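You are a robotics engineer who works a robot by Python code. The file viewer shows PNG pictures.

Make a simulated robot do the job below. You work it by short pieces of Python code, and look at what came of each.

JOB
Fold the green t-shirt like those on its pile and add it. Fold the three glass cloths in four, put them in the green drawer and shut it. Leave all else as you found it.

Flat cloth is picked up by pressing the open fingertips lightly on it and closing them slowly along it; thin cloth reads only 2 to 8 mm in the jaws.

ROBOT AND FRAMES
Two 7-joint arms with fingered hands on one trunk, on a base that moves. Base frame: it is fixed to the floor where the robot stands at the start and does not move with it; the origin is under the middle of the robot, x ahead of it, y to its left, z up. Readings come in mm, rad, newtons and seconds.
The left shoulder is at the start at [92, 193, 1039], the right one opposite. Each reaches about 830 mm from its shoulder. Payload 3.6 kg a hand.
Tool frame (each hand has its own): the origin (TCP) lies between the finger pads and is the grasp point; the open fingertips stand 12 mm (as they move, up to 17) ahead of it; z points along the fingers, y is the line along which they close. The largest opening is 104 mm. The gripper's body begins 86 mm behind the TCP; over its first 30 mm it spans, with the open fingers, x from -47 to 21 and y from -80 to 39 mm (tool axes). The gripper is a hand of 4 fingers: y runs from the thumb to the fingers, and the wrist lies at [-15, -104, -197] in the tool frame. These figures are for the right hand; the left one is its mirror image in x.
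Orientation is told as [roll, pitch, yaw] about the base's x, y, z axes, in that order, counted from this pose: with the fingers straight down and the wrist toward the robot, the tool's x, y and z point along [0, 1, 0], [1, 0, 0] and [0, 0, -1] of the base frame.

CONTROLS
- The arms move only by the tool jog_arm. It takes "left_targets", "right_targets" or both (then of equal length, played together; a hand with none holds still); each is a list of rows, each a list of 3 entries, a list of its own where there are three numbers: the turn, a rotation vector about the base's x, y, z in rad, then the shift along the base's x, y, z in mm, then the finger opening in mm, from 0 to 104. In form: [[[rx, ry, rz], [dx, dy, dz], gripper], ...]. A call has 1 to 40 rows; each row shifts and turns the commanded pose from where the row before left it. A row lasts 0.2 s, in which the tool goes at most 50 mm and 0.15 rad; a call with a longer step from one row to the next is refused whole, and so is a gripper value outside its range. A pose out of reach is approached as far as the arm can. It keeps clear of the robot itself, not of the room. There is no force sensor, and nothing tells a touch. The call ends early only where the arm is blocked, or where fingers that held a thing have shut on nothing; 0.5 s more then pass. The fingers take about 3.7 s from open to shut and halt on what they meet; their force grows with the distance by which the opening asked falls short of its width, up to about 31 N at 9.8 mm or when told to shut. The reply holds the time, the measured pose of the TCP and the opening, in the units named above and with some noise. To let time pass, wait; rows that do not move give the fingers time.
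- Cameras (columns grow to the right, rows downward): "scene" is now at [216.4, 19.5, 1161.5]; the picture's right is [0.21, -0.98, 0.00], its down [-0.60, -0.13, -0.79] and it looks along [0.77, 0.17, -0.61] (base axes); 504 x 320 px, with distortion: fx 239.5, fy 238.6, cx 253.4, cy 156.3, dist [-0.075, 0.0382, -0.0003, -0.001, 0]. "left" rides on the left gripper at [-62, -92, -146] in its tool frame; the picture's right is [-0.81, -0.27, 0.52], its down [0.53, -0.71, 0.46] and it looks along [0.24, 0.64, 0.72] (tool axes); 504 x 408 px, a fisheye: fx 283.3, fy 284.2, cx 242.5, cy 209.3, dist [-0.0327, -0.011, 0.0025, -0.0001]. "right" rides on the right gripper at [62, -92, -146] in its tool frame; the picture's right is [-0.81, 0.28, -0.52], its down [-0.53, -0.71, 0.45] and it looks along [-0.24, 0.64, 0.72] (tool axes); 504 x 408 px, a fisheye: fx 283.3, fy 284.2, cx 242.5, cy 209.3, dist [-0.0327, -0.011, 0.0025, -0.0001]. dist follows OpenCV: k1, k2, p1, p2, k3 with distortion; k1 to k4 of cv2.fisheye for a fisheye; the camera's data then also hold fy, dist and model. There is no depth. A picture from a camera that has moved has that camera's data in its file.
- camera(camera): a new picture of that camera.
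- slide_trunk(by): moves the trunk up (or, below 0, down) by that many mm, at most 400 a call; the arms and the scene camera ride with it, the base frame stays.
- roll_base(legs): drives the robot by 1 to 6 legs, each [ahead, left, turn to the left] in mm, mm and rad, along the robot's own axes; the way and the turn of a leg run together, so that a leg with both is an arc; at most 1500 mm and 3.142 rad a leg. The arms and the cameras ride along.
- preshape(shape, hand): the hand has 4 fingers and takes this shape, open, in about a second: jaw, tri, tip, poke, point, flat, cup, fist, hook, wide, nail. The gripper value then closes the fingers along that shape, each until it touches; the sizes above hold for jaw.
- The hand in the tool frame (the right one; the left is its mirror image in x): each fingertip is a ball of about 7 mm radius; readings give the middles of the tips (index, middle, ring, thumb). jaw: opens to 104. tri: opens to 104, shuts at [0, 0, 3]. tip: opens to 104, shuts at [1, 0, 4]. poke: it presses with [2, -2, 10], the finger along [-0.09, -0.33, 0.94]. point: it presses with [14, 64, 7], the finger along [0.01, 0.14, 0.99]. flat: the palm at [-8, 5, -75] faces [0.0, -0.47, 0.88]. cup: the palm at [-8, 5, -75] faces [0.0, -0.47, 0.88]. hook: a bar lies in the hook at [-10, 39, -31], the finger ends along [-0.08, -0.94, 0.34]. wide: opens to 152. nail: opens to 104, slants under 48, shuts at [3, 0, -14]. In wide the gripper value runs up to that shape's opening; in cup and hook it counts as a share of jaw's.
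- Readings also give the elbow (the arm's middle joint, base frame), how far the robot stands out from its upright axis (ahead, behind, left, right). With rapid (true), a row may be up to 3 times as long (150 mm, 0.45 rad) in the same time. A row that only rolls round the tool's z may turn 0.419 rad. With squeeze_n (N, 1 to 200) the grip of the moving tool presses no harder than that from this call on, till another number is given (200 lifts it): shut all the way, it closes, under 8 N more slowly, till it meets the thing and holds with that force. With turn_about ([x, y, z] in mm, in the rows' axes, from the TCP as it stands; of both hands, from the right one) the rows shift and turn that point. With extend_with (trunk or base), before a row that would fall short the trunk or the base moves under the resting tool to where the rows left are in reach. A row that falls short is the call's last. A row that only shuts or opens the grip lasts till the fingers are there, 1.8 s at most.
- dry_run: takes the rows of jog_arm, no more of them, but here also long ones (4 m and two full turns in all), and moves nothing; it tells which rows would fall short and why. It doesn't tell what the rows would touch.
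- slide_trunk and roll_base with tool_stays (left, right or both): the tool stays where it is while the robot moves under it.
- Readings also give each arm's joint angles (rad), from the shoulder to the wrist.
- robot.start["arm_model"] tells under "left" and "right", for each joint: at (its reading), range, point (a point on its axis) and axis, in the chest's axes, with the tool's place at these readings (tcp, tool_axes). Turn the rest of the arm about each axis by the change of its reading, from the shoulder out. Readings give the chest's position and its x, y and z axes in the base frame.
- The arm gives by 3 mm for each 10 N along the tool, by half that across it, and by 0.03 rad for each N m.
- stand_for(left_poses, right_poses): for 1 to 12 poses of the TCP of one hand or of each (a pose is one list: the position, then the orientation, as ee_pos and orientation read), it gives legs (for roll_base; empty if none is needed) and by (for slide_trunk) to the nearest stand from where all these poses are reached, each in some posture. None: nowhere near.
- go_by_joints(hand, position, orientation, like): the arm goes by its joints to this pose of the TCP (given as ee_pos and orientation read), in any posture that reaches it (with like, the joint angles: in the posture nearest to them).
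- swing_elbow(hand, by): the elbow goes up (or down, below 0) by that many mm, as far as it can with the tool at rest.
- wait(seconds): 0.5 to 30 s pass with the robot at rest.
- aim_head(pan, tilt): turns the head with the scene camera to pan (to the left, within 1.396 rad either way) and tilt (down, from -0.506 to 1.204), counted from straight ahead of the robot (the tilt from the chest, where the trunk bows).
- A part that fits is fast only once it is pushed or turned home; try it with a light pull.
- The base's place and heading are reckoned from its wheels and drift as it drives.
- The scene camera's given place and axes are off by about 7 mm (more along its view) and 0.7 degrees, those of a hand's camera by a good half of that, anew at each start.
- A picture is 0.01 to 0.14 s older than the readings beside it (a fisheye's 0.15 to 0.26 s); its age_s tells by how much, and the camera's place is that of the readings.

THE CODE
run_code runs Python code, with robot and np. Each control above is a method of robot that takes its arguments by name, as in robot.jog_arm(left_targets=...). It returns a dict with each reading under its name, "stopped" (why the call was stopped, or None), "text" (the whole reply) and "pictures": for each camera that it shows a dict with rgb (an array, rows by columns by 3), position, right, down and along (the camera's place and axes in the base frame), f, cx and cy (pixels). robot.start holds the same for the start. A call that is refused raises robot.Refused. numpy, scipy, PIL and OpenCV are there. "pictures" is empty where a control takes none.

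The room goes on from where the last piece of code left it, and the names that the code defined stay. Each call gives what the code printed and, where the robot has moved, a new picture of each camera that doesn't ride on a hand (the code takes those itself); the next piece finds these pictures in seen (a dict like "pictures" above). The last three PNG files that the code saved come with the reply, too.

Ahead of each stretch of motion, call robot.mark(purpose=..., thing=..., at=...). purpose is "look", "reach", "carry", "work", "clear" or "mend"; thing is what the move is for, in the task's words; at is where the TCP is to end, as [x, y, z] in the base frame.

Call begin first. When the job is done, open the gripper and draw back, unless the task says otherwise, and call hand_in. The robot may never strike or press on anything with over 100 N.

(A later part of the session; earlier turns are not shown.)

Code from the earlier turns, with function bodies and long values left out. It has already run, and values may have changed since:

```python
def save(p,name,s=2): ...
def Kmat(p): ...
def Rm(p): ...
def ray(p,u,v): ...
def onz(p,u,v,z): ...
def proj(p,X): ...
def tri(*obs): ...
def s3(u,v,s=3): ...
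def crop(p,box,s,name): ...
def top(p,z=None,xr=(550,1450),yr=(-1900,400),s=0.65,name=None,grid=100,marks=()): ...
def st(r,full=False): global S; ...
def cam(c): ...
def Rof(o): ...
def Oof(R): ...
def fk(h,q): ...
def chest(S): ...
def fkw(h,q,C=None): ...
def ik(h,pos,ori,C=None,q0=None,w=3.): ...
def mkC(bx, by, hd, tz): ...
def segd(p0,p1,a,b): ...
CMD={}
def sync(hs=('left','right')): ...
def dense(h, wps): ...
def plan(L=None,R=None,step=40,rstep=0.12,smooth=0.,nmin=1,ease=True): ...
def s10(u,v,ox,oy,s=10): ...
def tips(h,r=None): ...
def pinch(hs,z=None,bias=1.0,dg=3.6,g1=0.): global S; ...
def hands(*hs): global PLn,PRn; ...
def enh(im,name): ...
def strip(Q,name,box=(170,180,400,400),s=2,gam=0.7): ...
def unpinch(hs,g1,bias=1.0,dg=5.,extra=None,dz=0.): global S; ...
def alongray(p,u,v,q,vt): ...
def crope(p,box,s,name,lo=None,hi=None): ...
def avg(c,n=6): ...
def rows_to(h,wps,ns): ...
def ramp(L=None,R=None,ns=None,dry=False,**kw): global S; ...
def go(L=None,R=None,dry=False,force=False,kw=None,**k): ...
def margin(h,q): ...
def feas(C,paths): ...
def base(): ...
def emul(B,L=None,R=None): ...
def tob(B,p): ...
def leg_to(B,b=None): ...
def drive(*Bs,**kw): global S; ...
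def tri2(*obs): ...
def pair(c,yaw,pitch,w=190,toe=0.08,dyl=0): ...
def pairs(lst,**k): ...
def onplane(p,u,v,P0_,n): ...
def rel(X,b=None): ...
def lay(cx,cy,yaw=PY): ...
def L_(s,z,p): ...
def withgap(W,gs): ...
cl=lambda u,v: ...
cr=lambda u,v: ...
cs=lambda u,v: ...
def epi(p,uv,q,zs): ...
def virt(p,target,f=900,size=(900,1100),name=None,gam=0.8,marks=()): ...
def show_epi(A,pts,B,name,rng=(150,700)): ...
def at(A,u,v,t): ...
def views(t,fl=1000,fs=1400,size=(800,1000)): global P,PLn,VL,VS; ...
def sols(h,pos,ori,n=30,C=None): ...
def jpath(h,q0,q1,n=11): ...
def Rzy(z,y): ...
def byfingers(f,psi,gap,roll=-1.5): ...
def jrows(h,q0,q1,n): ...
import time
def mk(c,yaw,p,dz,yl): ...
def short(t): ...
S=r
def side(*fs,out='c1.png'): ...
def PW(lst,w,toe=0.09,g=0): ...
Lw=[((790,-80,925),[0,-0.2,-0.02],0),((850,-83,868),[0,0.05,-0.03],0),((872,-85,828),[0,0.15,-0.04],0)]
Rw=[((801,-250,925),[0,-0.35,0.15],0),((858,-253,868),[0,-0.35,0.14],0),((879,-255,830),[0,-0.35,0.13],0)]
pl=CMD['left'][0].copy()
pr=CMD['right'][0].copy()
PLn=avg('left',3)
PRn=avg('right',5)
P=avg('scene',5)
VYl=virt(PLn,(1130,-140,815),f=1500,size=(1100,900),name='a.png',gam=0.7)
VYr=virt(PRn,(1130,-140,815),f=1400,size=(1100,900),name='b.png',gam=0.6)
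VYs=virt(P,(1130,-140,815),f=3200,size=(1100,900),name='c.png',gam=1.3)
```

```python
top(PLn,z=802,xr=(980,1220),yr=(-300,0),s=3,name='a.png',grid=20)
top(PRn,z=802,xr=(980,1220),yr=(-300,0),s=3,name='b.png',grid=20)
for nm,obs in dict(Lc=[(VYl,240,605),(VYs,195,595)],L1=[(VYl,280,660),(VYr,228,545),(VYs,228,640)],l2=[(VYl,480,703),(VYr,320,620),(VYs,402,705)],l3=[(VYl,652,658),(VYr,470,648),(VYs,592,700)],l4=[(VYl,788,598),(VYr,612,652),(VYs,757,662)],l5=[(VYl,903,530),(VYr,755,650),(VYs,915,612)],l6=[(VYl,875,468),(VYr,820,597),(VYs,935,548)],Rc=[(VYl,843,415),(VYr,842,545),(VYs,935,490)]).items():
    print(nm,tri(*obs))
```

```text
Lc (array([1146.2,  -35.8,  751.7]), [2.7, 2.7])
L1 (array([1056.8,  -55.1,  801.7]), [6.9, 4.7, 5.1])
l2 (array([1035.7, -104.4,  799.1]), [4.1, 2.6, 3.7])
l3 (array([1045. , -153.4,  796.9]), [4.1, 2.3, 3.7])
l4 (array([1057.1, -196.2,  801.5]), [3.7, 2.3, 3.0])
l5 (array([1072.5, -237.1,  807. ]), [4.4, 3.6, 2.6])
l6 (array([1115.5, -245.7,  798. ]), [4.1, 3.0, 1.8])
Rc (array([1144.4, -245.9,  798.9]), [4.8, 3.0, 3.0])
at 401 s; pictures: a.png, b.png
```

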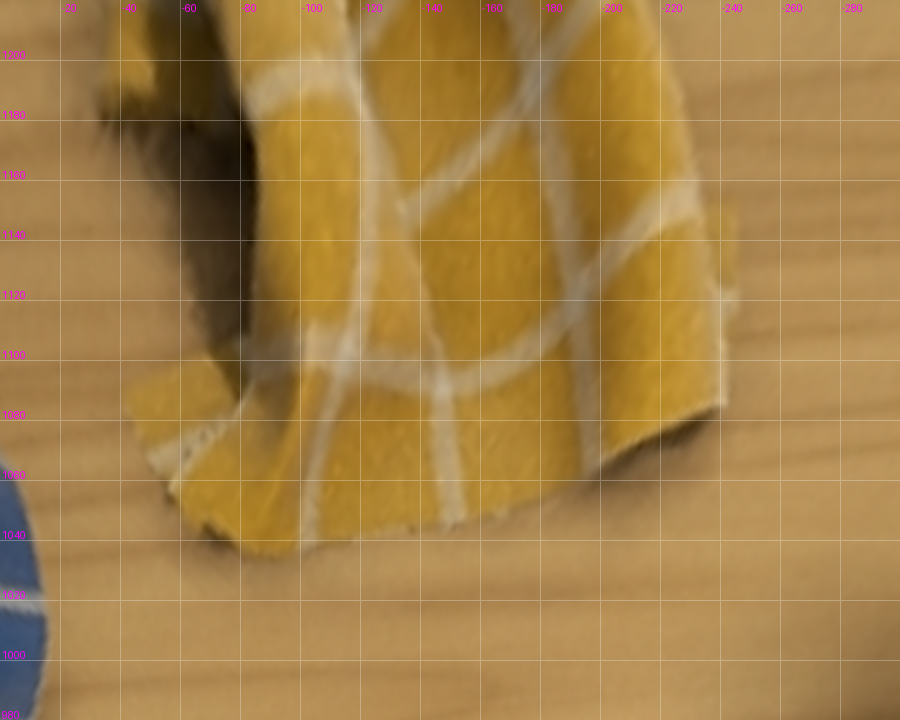

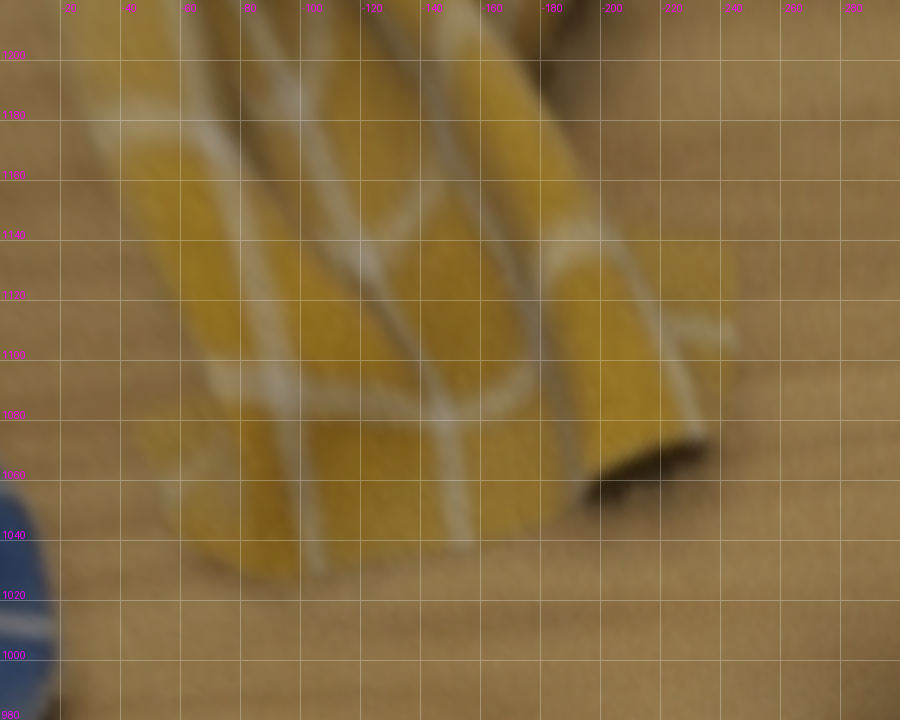

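```python
oL=[0,-0.2,0.2];oR=[0,0.03,0.75]
thL=np.array([0.3,-17,2.5]);ixR=np.array([6,17,3.3])
pL=np.array([1080,-55,808.5])-Rof(oL)@thL;pR=np.array([1124,-237,808.5])-Rof(oR)@ixR
print(pL,pR)
for B in([440,-250,0.085],[455,-220,0.085]):
    print(short(emul(B,L=[(pL,oL),(pL+[-70,-25,0],oL)],R=[(pR,oR),((1025,-425,812),[0,0.03,0.3])])))
```

```text
[1095.90184632  -52.08263782  814.32754507] [1115.72914512 -252.90530587  812.30843861]
OK
OK
at 401 s; pictures: scene
```

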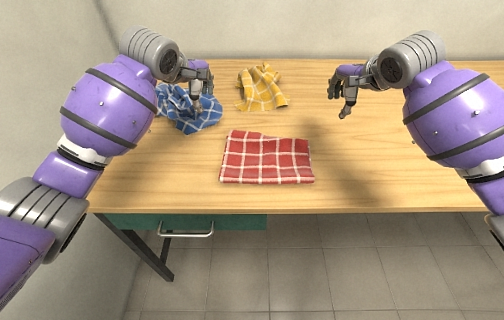

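```python
robot.mark(purpose='reach',thing='yellow glass cloth',at=pL.round().tolist())
drive([435,-255,0.085])
go(L=[(pL+[-5,0,50],oL,20)],R=[(pR+[-5,-8,50],oR,20)],step=30)
PLn=avg('left',2);PRn=avg('right',4);save(PLn,'left.png');save(PRn,'right.png')
top(PLn,z=802,xr=(1000,1180),yr=(-170,10),s=3,name='a.png',grid=20,marks=list(tips('left')))
top(PRn,z=802,xr=(1020,1200),yr=(-320,-140),s=3,name='b.png',grid=20,marks=list(tips('right')))
side('a.png','b.png')
```

```text
t 403.0 stopped None base [431.1, -255.5, 0.09] [1084.1, -72.1, 957.1] [1088.4, -402.1, 959.7] gaps 50.0 49.5
t 405.0 rows 7 err {'left': [-0.5, -0.6, -0.1], 'right': [-0.3, -0.3, 1.0]} gaps 20.0 18.2
at 405 s; pictures: scene, left.png, right.png, c1.png
```

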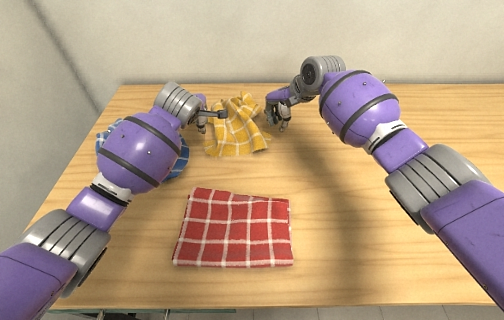

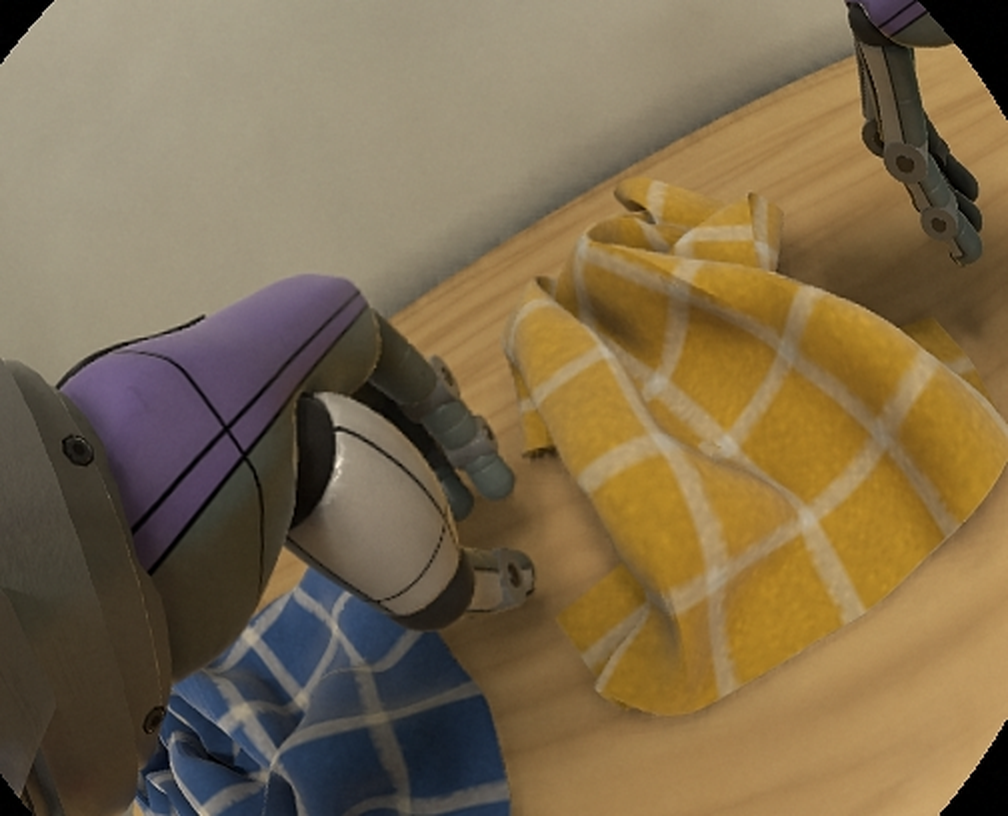

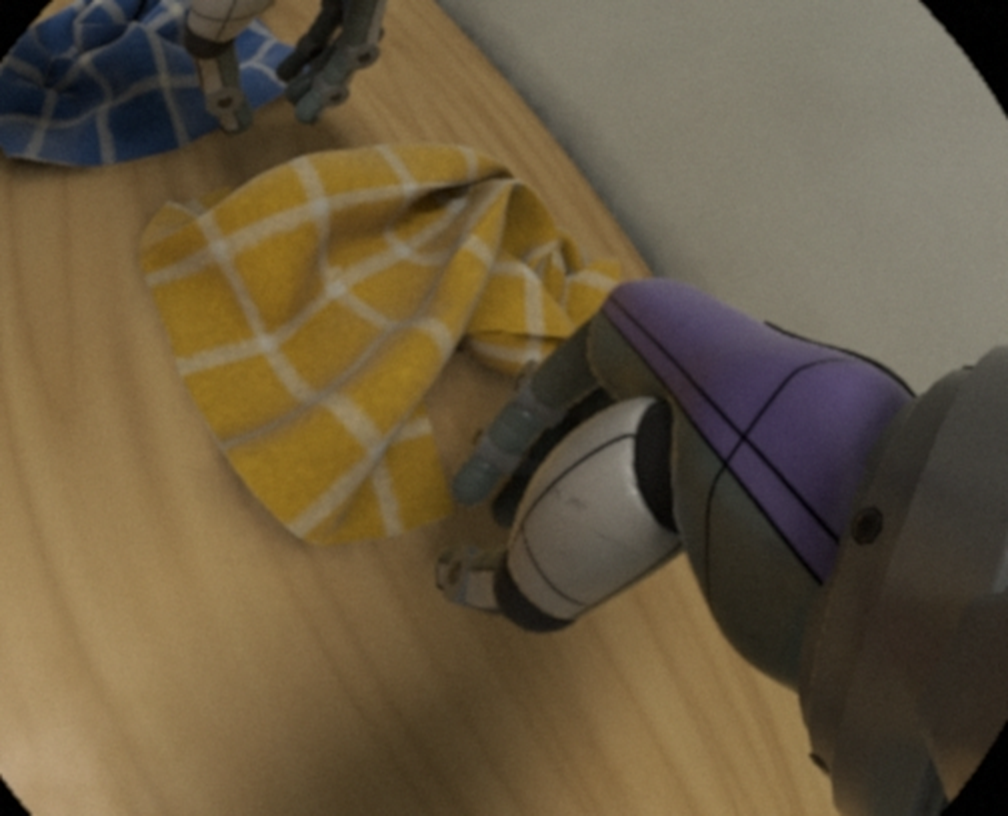

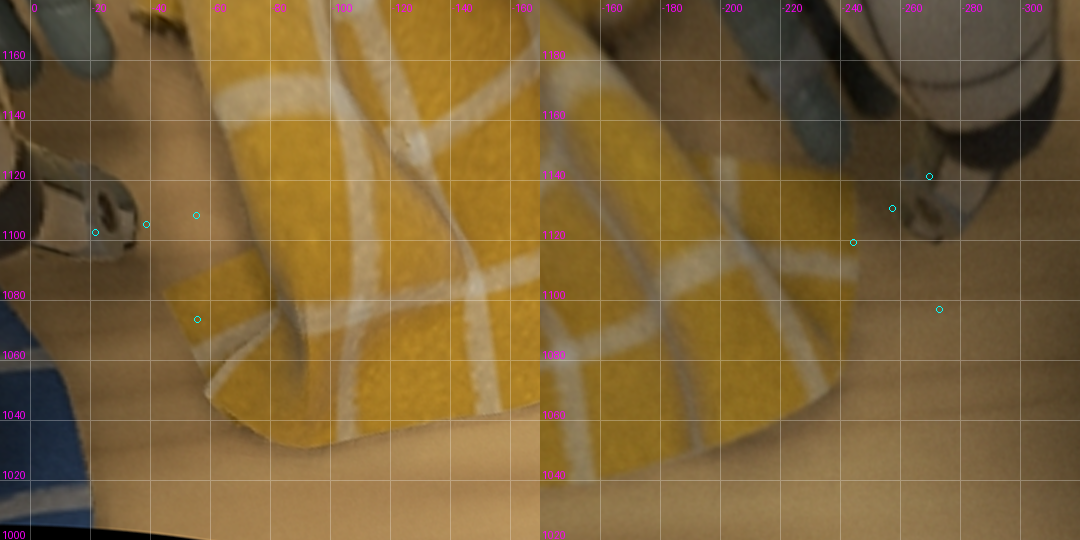

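```python
oR=[0,0.09,0.75]
pl=CMD['left'][0]+[4,-2,0];pr=CMD['right'][0]+[9,11,0];pl[2]=811.3;pr[2]=810.5
robot.mark(purpose='work',thing='yellow glass cloth',at=[1020,-400,811])
ramp(L=[(pl+[0,0,16],oL,20),(pl,oL,20)],R=[(pr+[0,0,16],oR,20),(pr,oR,20)],ns=[3,4])
print(tips('left'),tips('right'))
oL2=[0,-0.2,0.1];oR2=[0,0.09,0.3]
tl=np.array([1012,-80,808.5])-Rof(oL2)@thL;tr=np.array([1036,-388,808.5])-Rof(oR2)@ixR;tl[2]=pl[2];tr[2]=pr[2]
ramp(L=[(pl+(tl-pl)*0.3,oL,20),(tl,oL2,20)],R=[(pr+[-35,-80,0],[0,0.09,0.55],20),(tr,oR2,20)],ns=[6,7])
P=avg('scene',2)
top(P,z=802,xr=(900,1400),yr=(-480,20),s=2,name='top.png',grid=50)
hands()
```

```text
t 406.9 None [('left', 20.2, [1094.2, -54.9, 815.7]), ('right', 18.5, [1120.0, -249.3, 814.2])]
[[1112.1  -57.6  814.8]
 [1108.9  -41.   816.8]
 [1106.3  -23.9  818.6]
 [1078.3  -58.3  809.3]] [[1127.3 -234.1  808.6]
 [1139.8 -245.8  808.6]
 [1150.8 -258.   812.5]
 [1106.2 -261.4  812.8]]
t 410.0 None [('left', 20.0, [1029.0, -79.2, 816.2]), ('right', 18.0, [1022.6, -397.3, 815.0])]
at 411 s; pictures: scene, top.png, left.png, right.png
```

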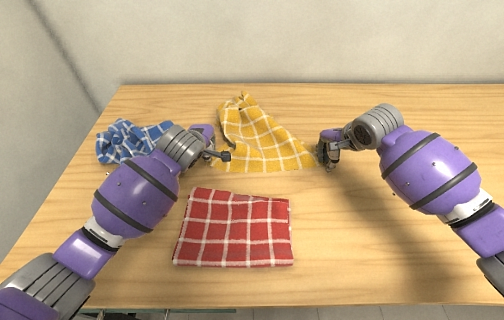

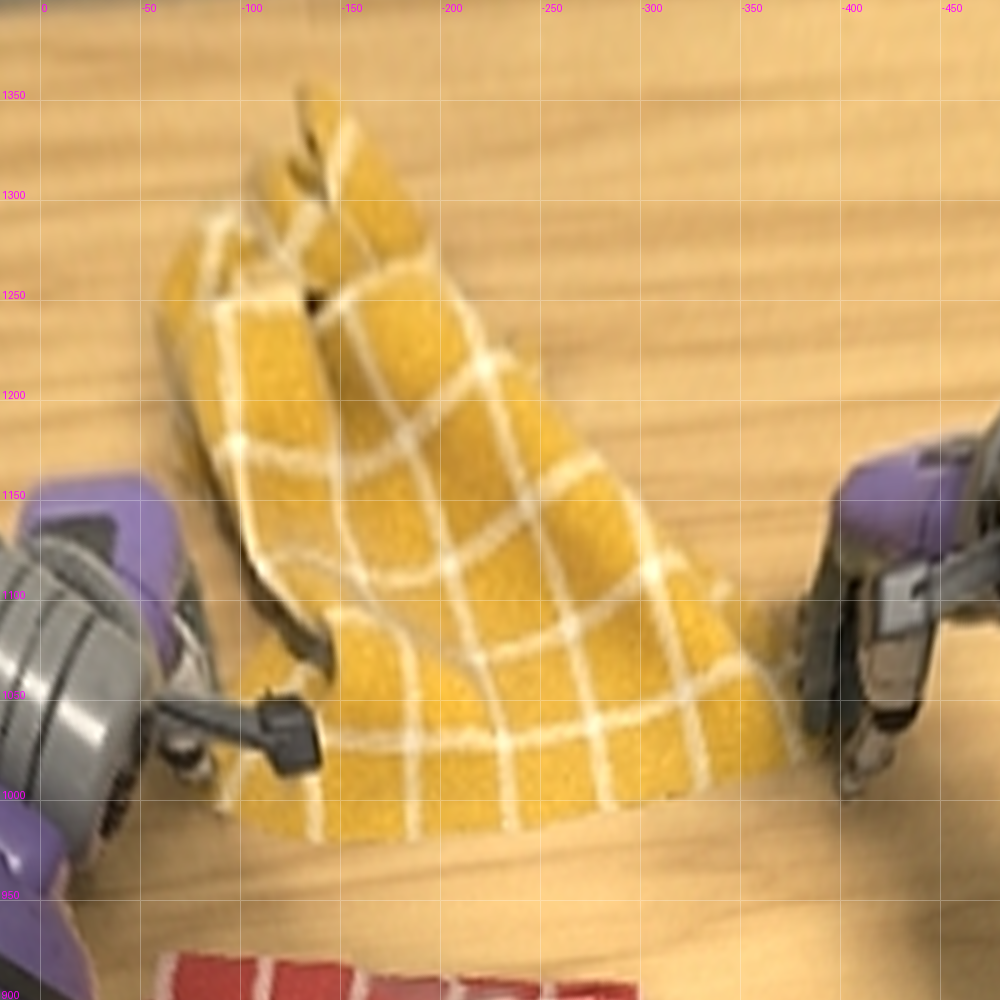

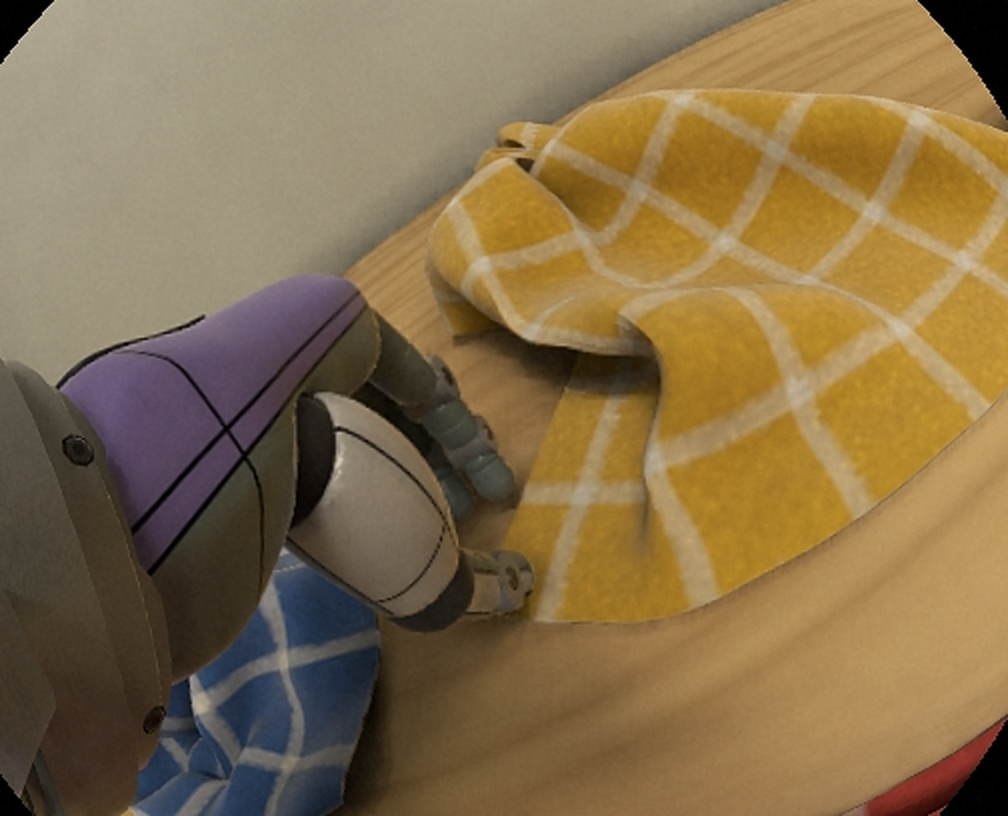

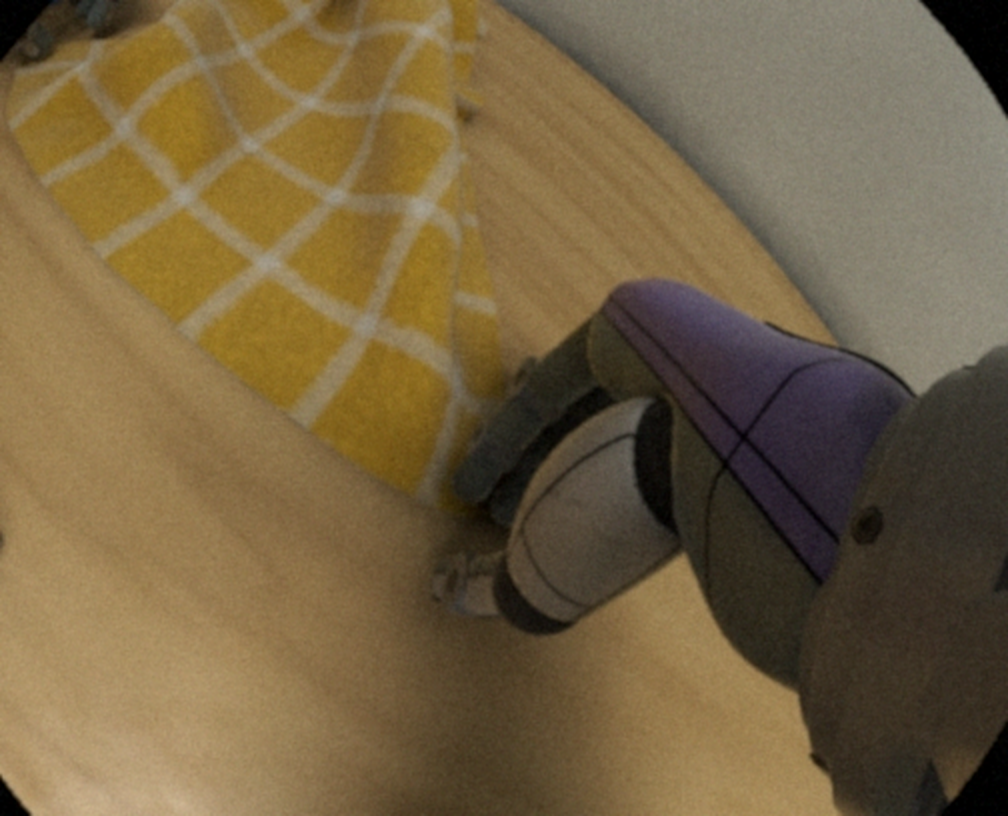

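```python
oL=[0,-0.03,-0.45];oR=[0,-0.03,0.38]
robot.mark(purpose='reach',thing='yellow glass cloth',at=[1041,-378,810])
pl=CMD['left'][0].copy();pr=CMD['right'][0].copy()
ramp(L=[(pl+[0,0,22],oL2,24),((1013.5,-101.5,845),oL,46)],R=[(pr+[0,0,22],oR2,24),((1041,-378,845),oR,46)],ns=[2,5])
def hovercheck(z=802,half=80,s=3.2):
    global PLn,PRn
    PLn=avg('left',2);PRn=avg('right',4)
    for h,p,nm in(('left',PLn,'a.png'),('right',PRn,'b.png')):
        c=np.round(np.array(S[h+'_ee_pos'][:2])/10)*10
        q=dict(p);q['rgb']=np.clip((p['rgb']/255.)**0.7*270,0,255).astype(np.uint8)
        top(q,z=z,xr=(c[0]-half,c[0]+half),yr=(c[1]-half,c[1]+half),s=s,name=nm,grid=20,marks=list(tips(h))+[S[h+'_ee_pos']])
    side('a.png','b.png')
hovercheck();save(PLn,'left.png');save(PRn,'right.png')
```

```text
t 412.6 None [('left', 41.5, [1013.6, -101.6, 846.2]), ('right', 43.0, [1040.7, -377.3, 846.1])]
at 413 s; pictures: scene, c1.png, left.png, right.png
```

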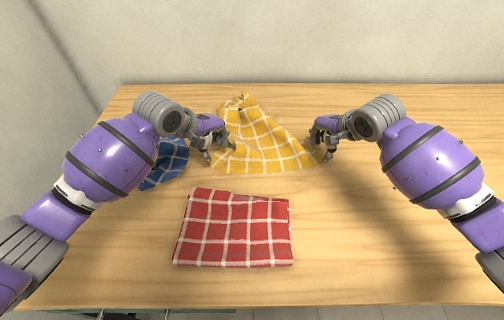

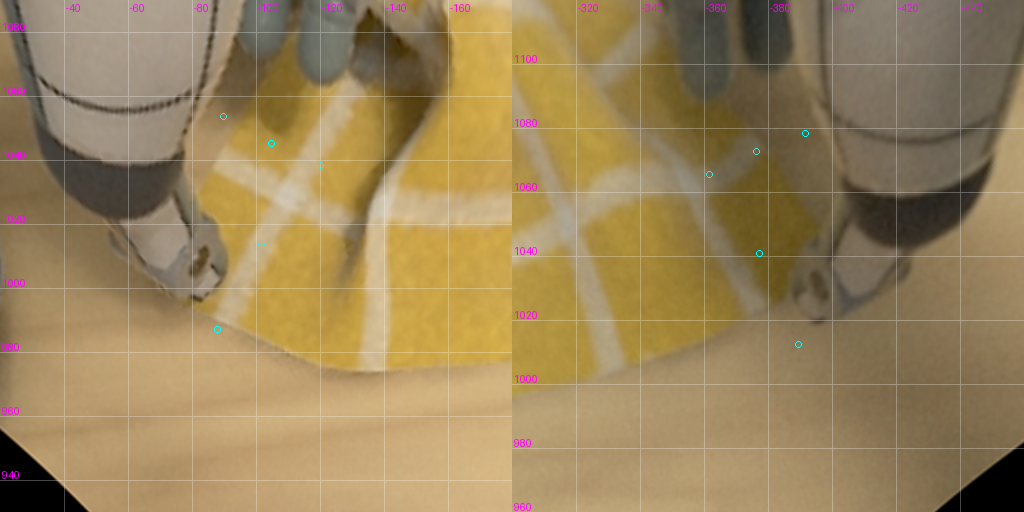

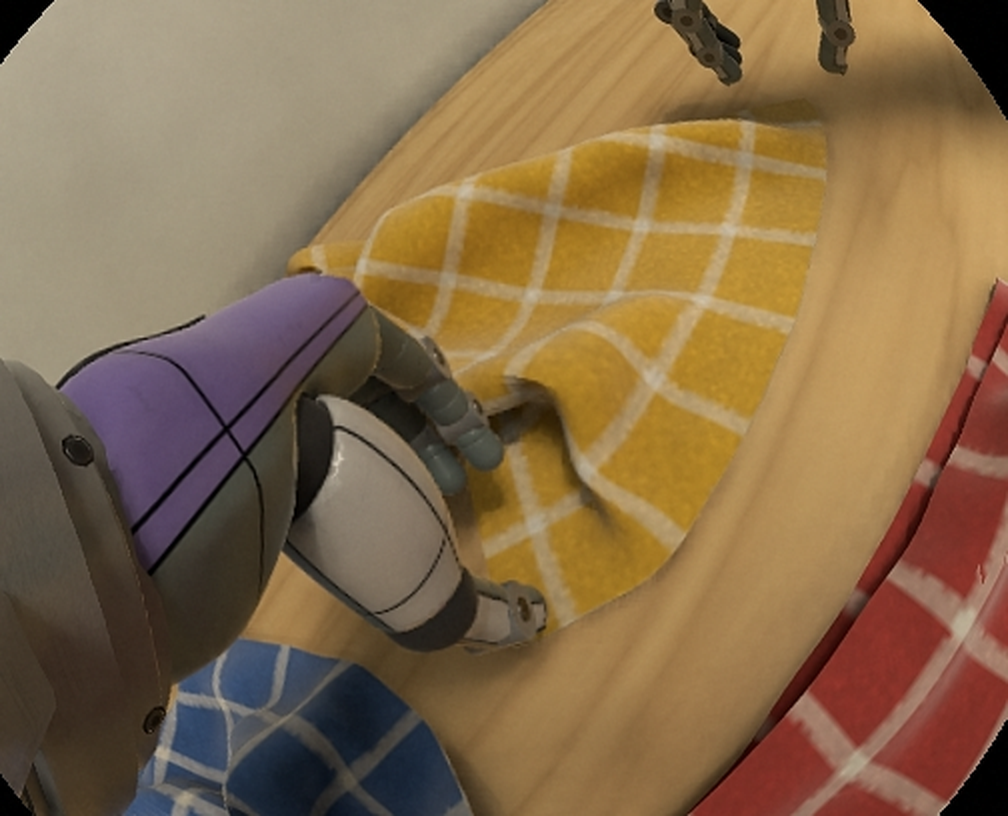

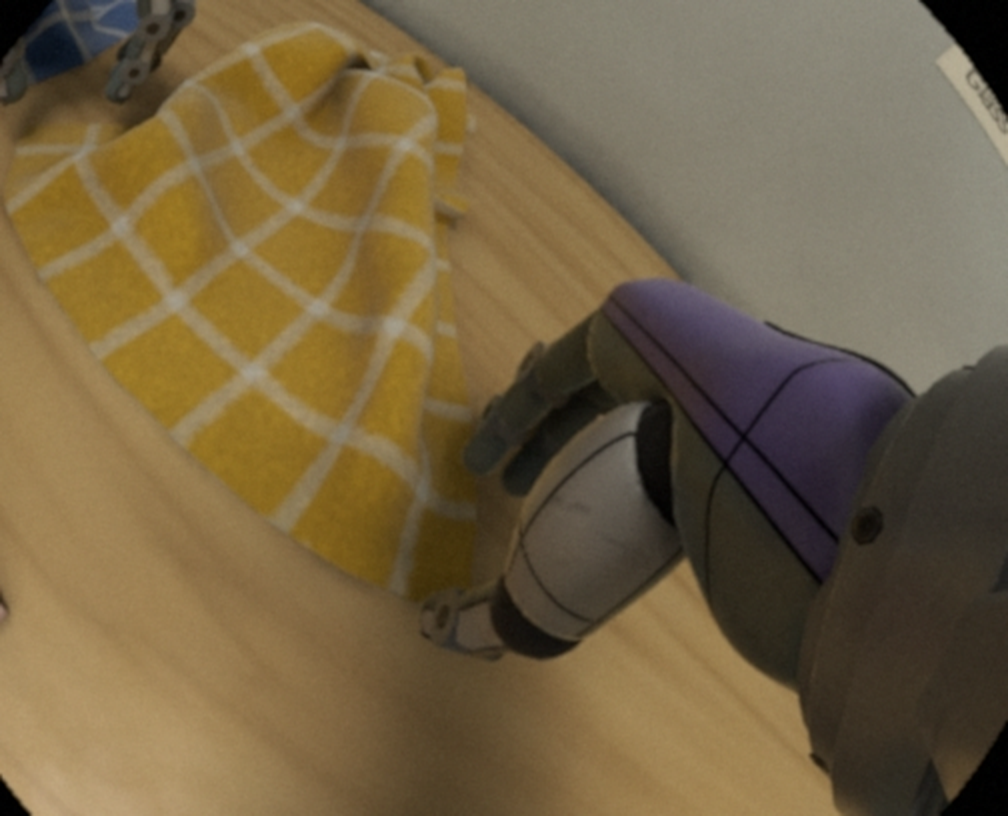

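```python
pl=np.array([1009.5,-100.5,809.5]);pr=np.array([1041,-371,809.5])
ramp(L=[(pl+[0,0,13],oL,46),(pl,oL,46)],R=[(pr+[0,0,13],oR,46),(pr,oR,46)],ns=[2,3])
pinch(['left','right'],bias=-1,dg=3.6)
hands()
```

```text
t 414.1 None [('left', 42.5, [1009.4, -100.6, 813.3]), ('right', 44.2, [1040.8, -371.0, 813.3])]
t 417.4 None [('left', 6.2, [991.0, -91.9, 812.5]), ('right', 5.2, [1021.0, -379.1, 812.9])]
at 417 s; pictures: scene, left.png, right.png
```

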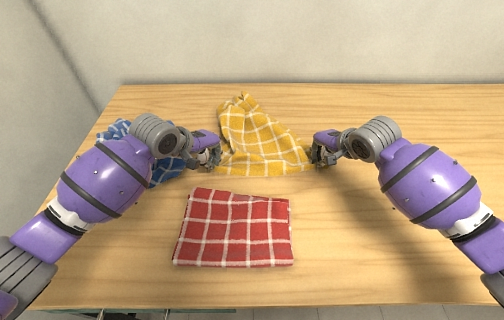

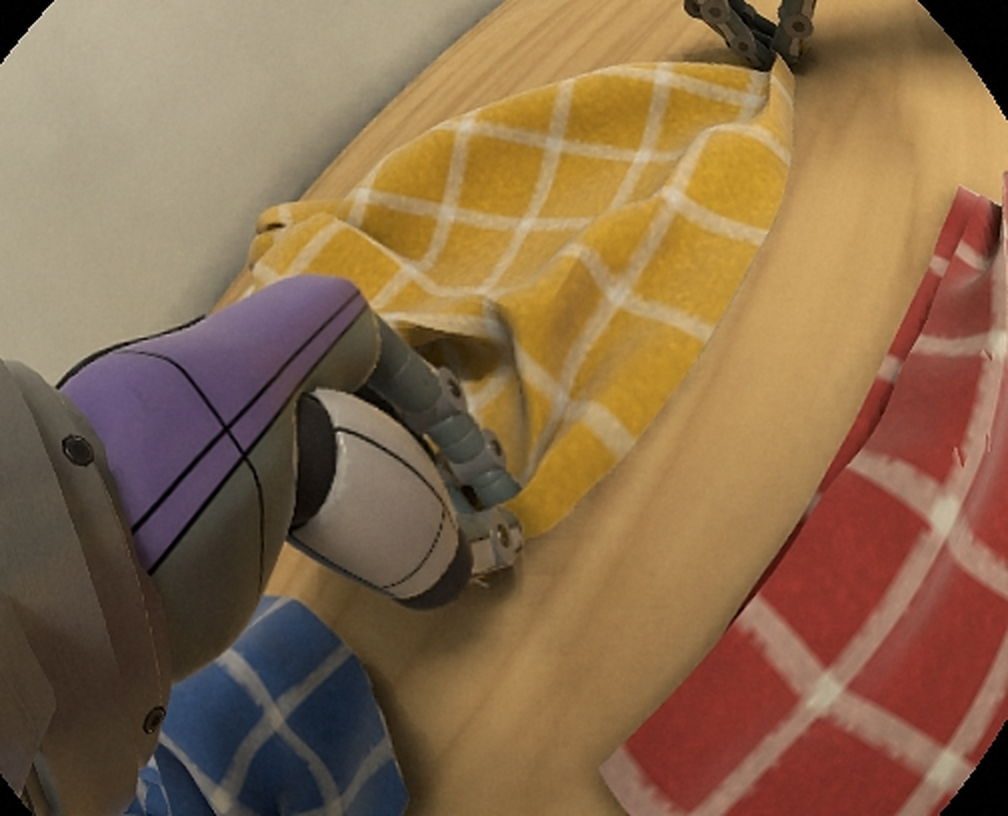

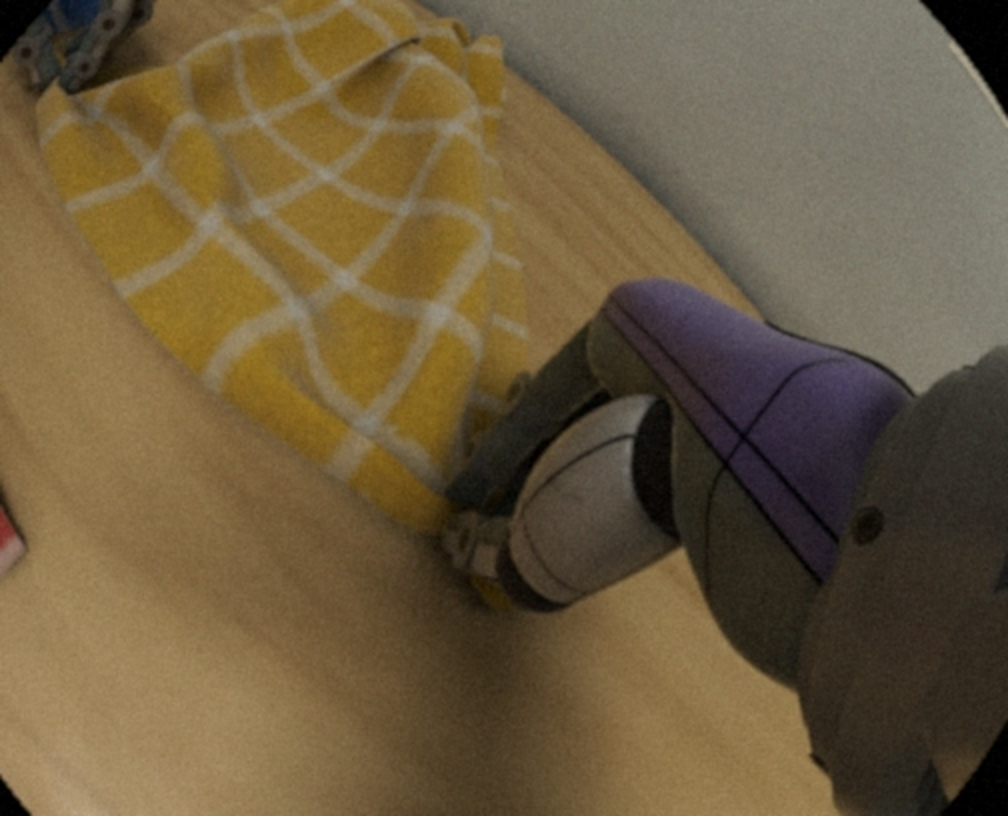

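```python
robot.mark(purpose='work',thing='yellow glass cloth',at=[1050,-95,1310])
go(L=[((1000,-93,880),[0,-0.05,-0.35],0),((1030,-94,1000),[0,-0.2,-0.15],0)],R=[((1029,-378,880),[0,-0.05,0.33],0),((1057,-379,1000),[0,-0.2,0.27],0)],step=20)
hands('left')
```

```text
t 420.0 rows 11 err {'left': [0.2, -0.5, 0.4], 'right': [-0.4, -0.3, 0.8]} gaps 5.5 4.2
at 421 s; pictures: scene, left.png
```

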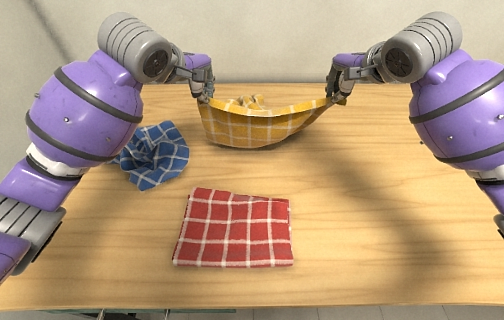

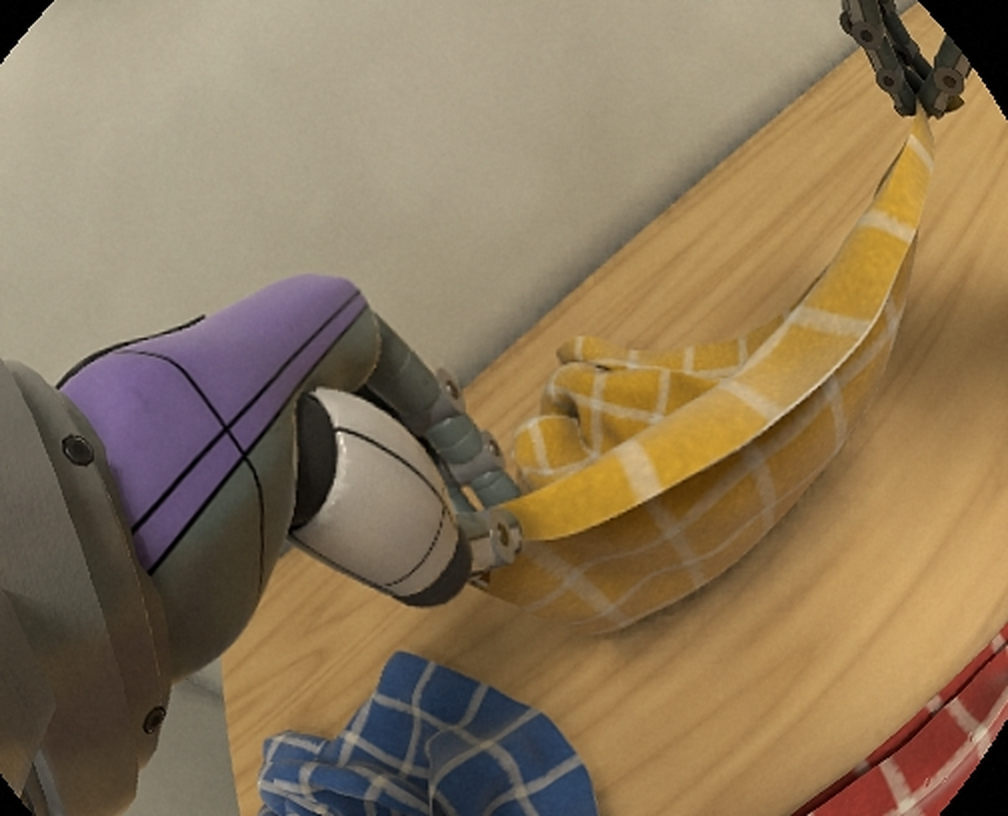

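```python
r=robot.slide_trunk(by=100);S=r;sync();print(S['left_ee_pos'],S['right_ee_pos'],S['left_finger_gap'],S['right_finger_gap'],S['stopped'])
go(**PW([((1075,-245,1200),0.09,-0.45),((1060,-260,1320),0.09,-0.6)],292,toe=0.14),step=20)
r=robot.aim_head(pan=0.0,tilt=0.6);S=r
time.sleep(1)
P=avg('scene',2)
VS=virt(P,(1060,-260,1060),f=950,size=(900,1100),name='c1.png')
hands();st(S)
```

```text
[1029.9, -94.8, 1097.8] [1057.1, -378.9, 1098.2] 5.5 4.2 None
t 429.9 rows 13 err {'left': [-0.1, -0.0, 2.9], 'right': [-0.5, -0.2, 2.0]} gaps 4.5 4.2
t 431.4 stopped None
left [1047.1, -114.0, 1322.7] [0.002, -0.602, -0.052] gap 4.5 q [1.318, 0.248, -0.464, 1.691, 0.295, -1.431, 0.422] elb [709.0, 26.0, 1201.0]
right [1072.5, -405.5, 1322.0] [-0.005, -0.6, 0.23] gap 4.2 q [1.278, 0.531, -0.368, 1.698, 0.564, -1.326, 0.314] elb [731.0, -572.0, 1205.0]
base [431.6, -255.6, 0.09] out [660.0, 260.0, 320.0, 420.0] chest [424.1, -256.6, 1306.5] [0.9817, 0.0868, -0.1693] trunk [-524.0, 12.0]
at 432 s; pictures: scene, c1.png, left.png, right.png
```

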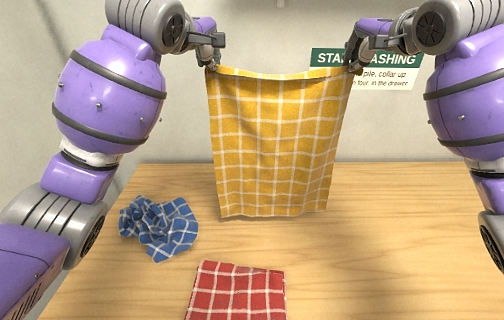

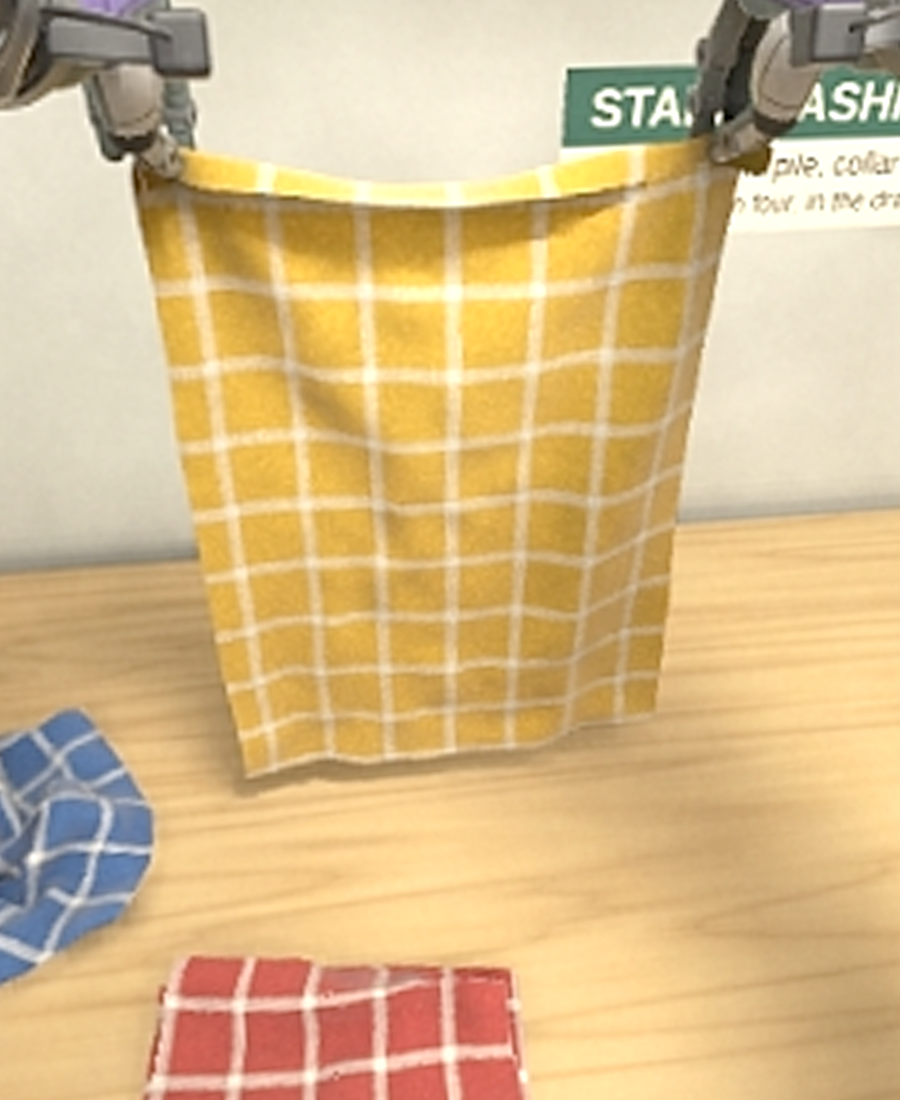

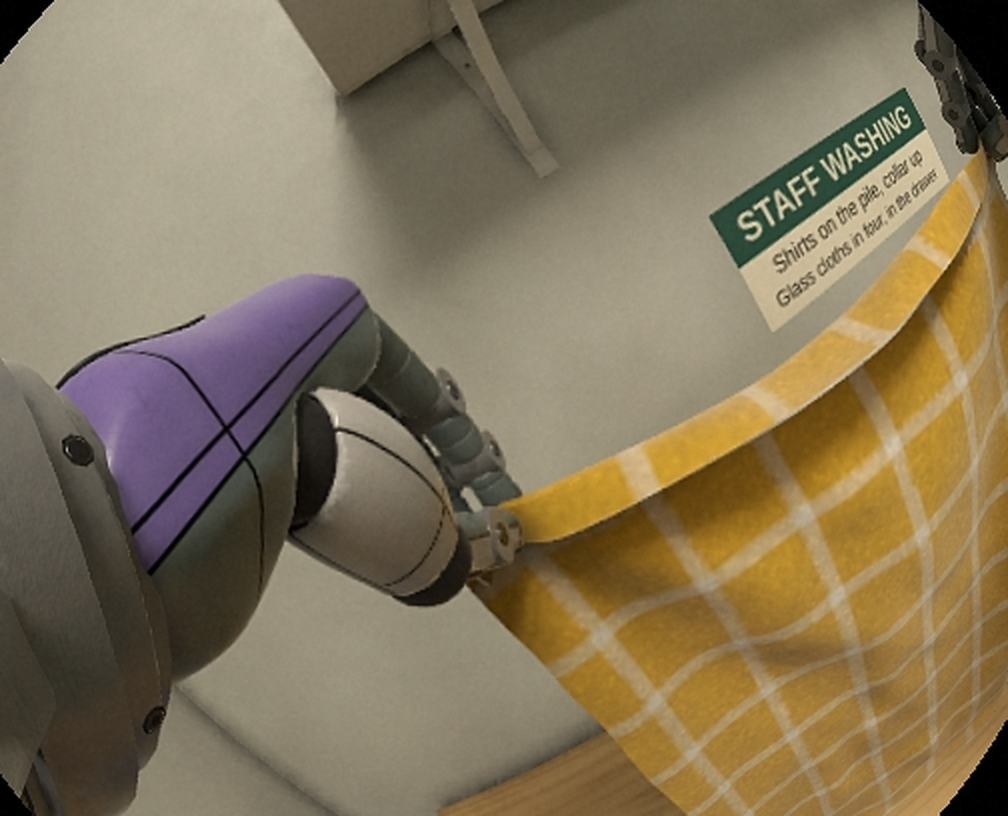

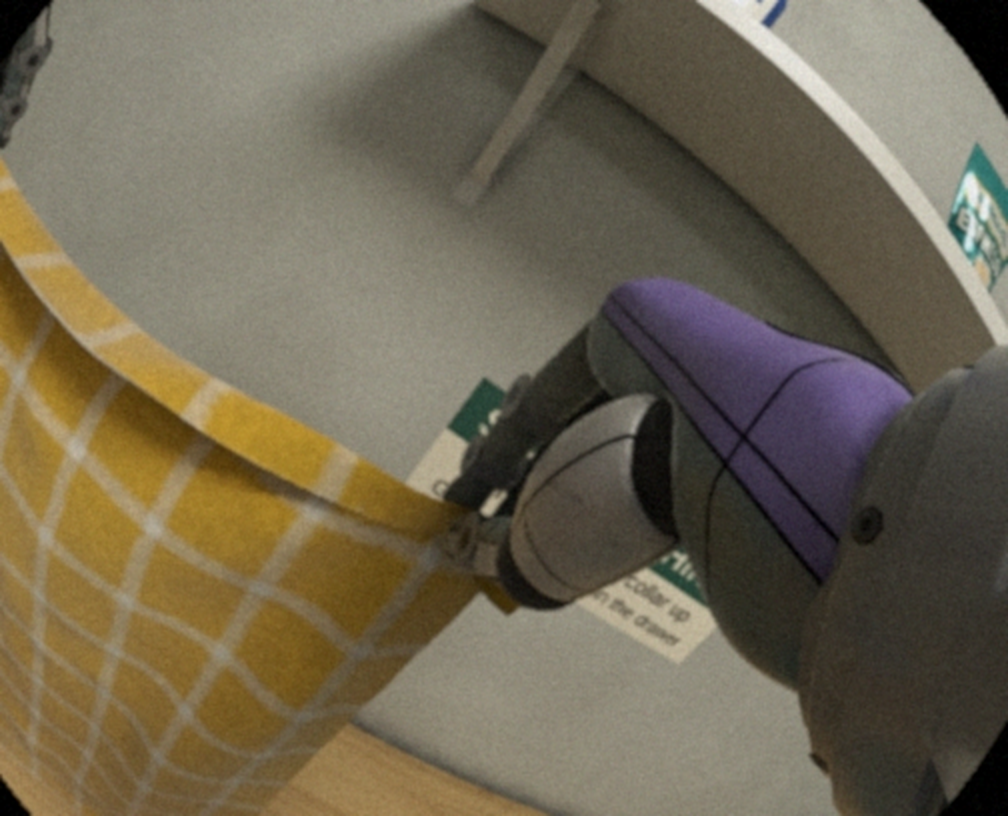

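```python
aly=-0.23;H=np.array([800,-620.]);dy=np.array([np.cos(aly),np.sin(aly)]);wy=293
def Z(s,z,p,t=0): return ((*(H+s*dy+t*np.array([-dy[1],dy[0]])),z),aly,p)
path=[Z(-55,1312,-0.45),Z(15,1258,-0.45),Z(90,1195,-0.45),Z(240,1045,-0.5),Z(150,1000,-0.3),Z(65,905,0.0),Z(34,845,0.12)]
for B in([235,-535,-0.08],[215,-520,-0.1],[255,-545,-0.08]):
    print(B,short(emul(B,**pairs(path,w=wy,toe=0.12))))
```

```text
[235, -535, -0.08] left hand would fall short: row 4, 5 (row 4: the arm is stretched; short by 68.0 mm and 0.017 rad; another posture of the arm reaches the last pose; with extend_with the robot looks for a place from which the rows are in reach)
[215, -520, -0.1] left hand would fall short: row 4, 5, 6, 7 (row 4: the arm is stretched; short by 92.0 mm and 0.017 rad; the last pose is in reach with the trunk moved by -100.0 mm; with extend_with the robot looks for a place from which the rows are in reach) | right hand would fall short: row 4, 5 (row 4: the arm is stretched; short by 29.0 m
[255, -545, -0.08] left hand would fall short: row 4, 5 (row 4: the arm is stretched; short by 41.0 mm and 0.017 rad; another posture of the arm reaches the last pose; with extend_with the robot looks for a place from which the rows are in reach)
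at 432 s; pictures: scene
```

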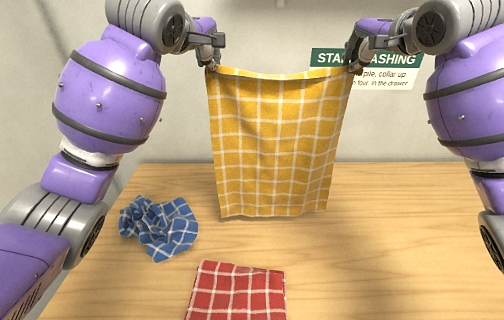

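```python
path=[Z(-50,1312,-0.4),Z(15,1258,-0.45),Z(90,1195,-0.55),Z(238,1047,-0.75),Z(150,1000,-0.45),Z(65,905,-0.05),Z(34,845,0.12)]
for B in([285,-545,-0.1],[305,-550,-0.1],[325,-555,-0.1]):
    print(B,short(emul(B,**pairs(path,w=wy,toe=0.12))))
```

```text
[285, -545, -0.1] OK
[305, -550, -0.1] OK
[325, -555, -0.1] OK
at 432 s; pictures: scene
```

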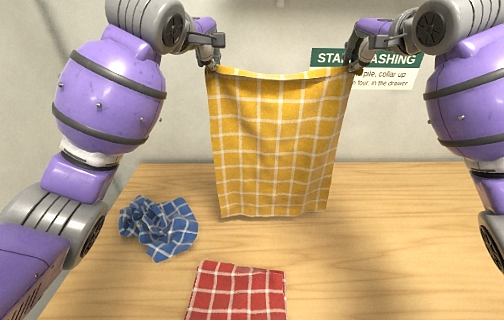

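```python
robot.mark(purpose='carry',thing='yellow glass cloth',at=[785,-465,1312])
drive([305,-550,-0.1])
go(**PW(path[:1],wy,toe=0.12),step=18)
time.sleep(0.8)
robot.mark(purpose='work',thing='yellow glass cloth',at=[866,-485,845])
go(**PW(path[1:4],wy,toe=0.12),step=22)
r=robot.aim_head(pan=0.0,tilt=0.8);S=r
P=avg('scene',2)
top(P,z=802,xr=(680,1180),yr=(-900,-380),s=1.9,name='top.png',grid=50)
hands()
```

```text
t 435.4 stopped None base [303.1, -549.8, -0.094] [934.3, -521.5, 1322.5] [906.1, -812.6, 1322.1] gaps 4.5 4.2
t 439.1 rows 13 err {'left': [-0.9, -0.9, -0.2], 'right': [-0.9, -1.2, 0.5]} gaps 4.2 4.2
t 443.9 rows 19 err {'left': [-0.6, -1.0, 0.2], 'right': [-0.0, -0.5, 0.0]} gaps 4.2 4.2
at 445 s; pictures: scene, top.png, left.png, right.png
```

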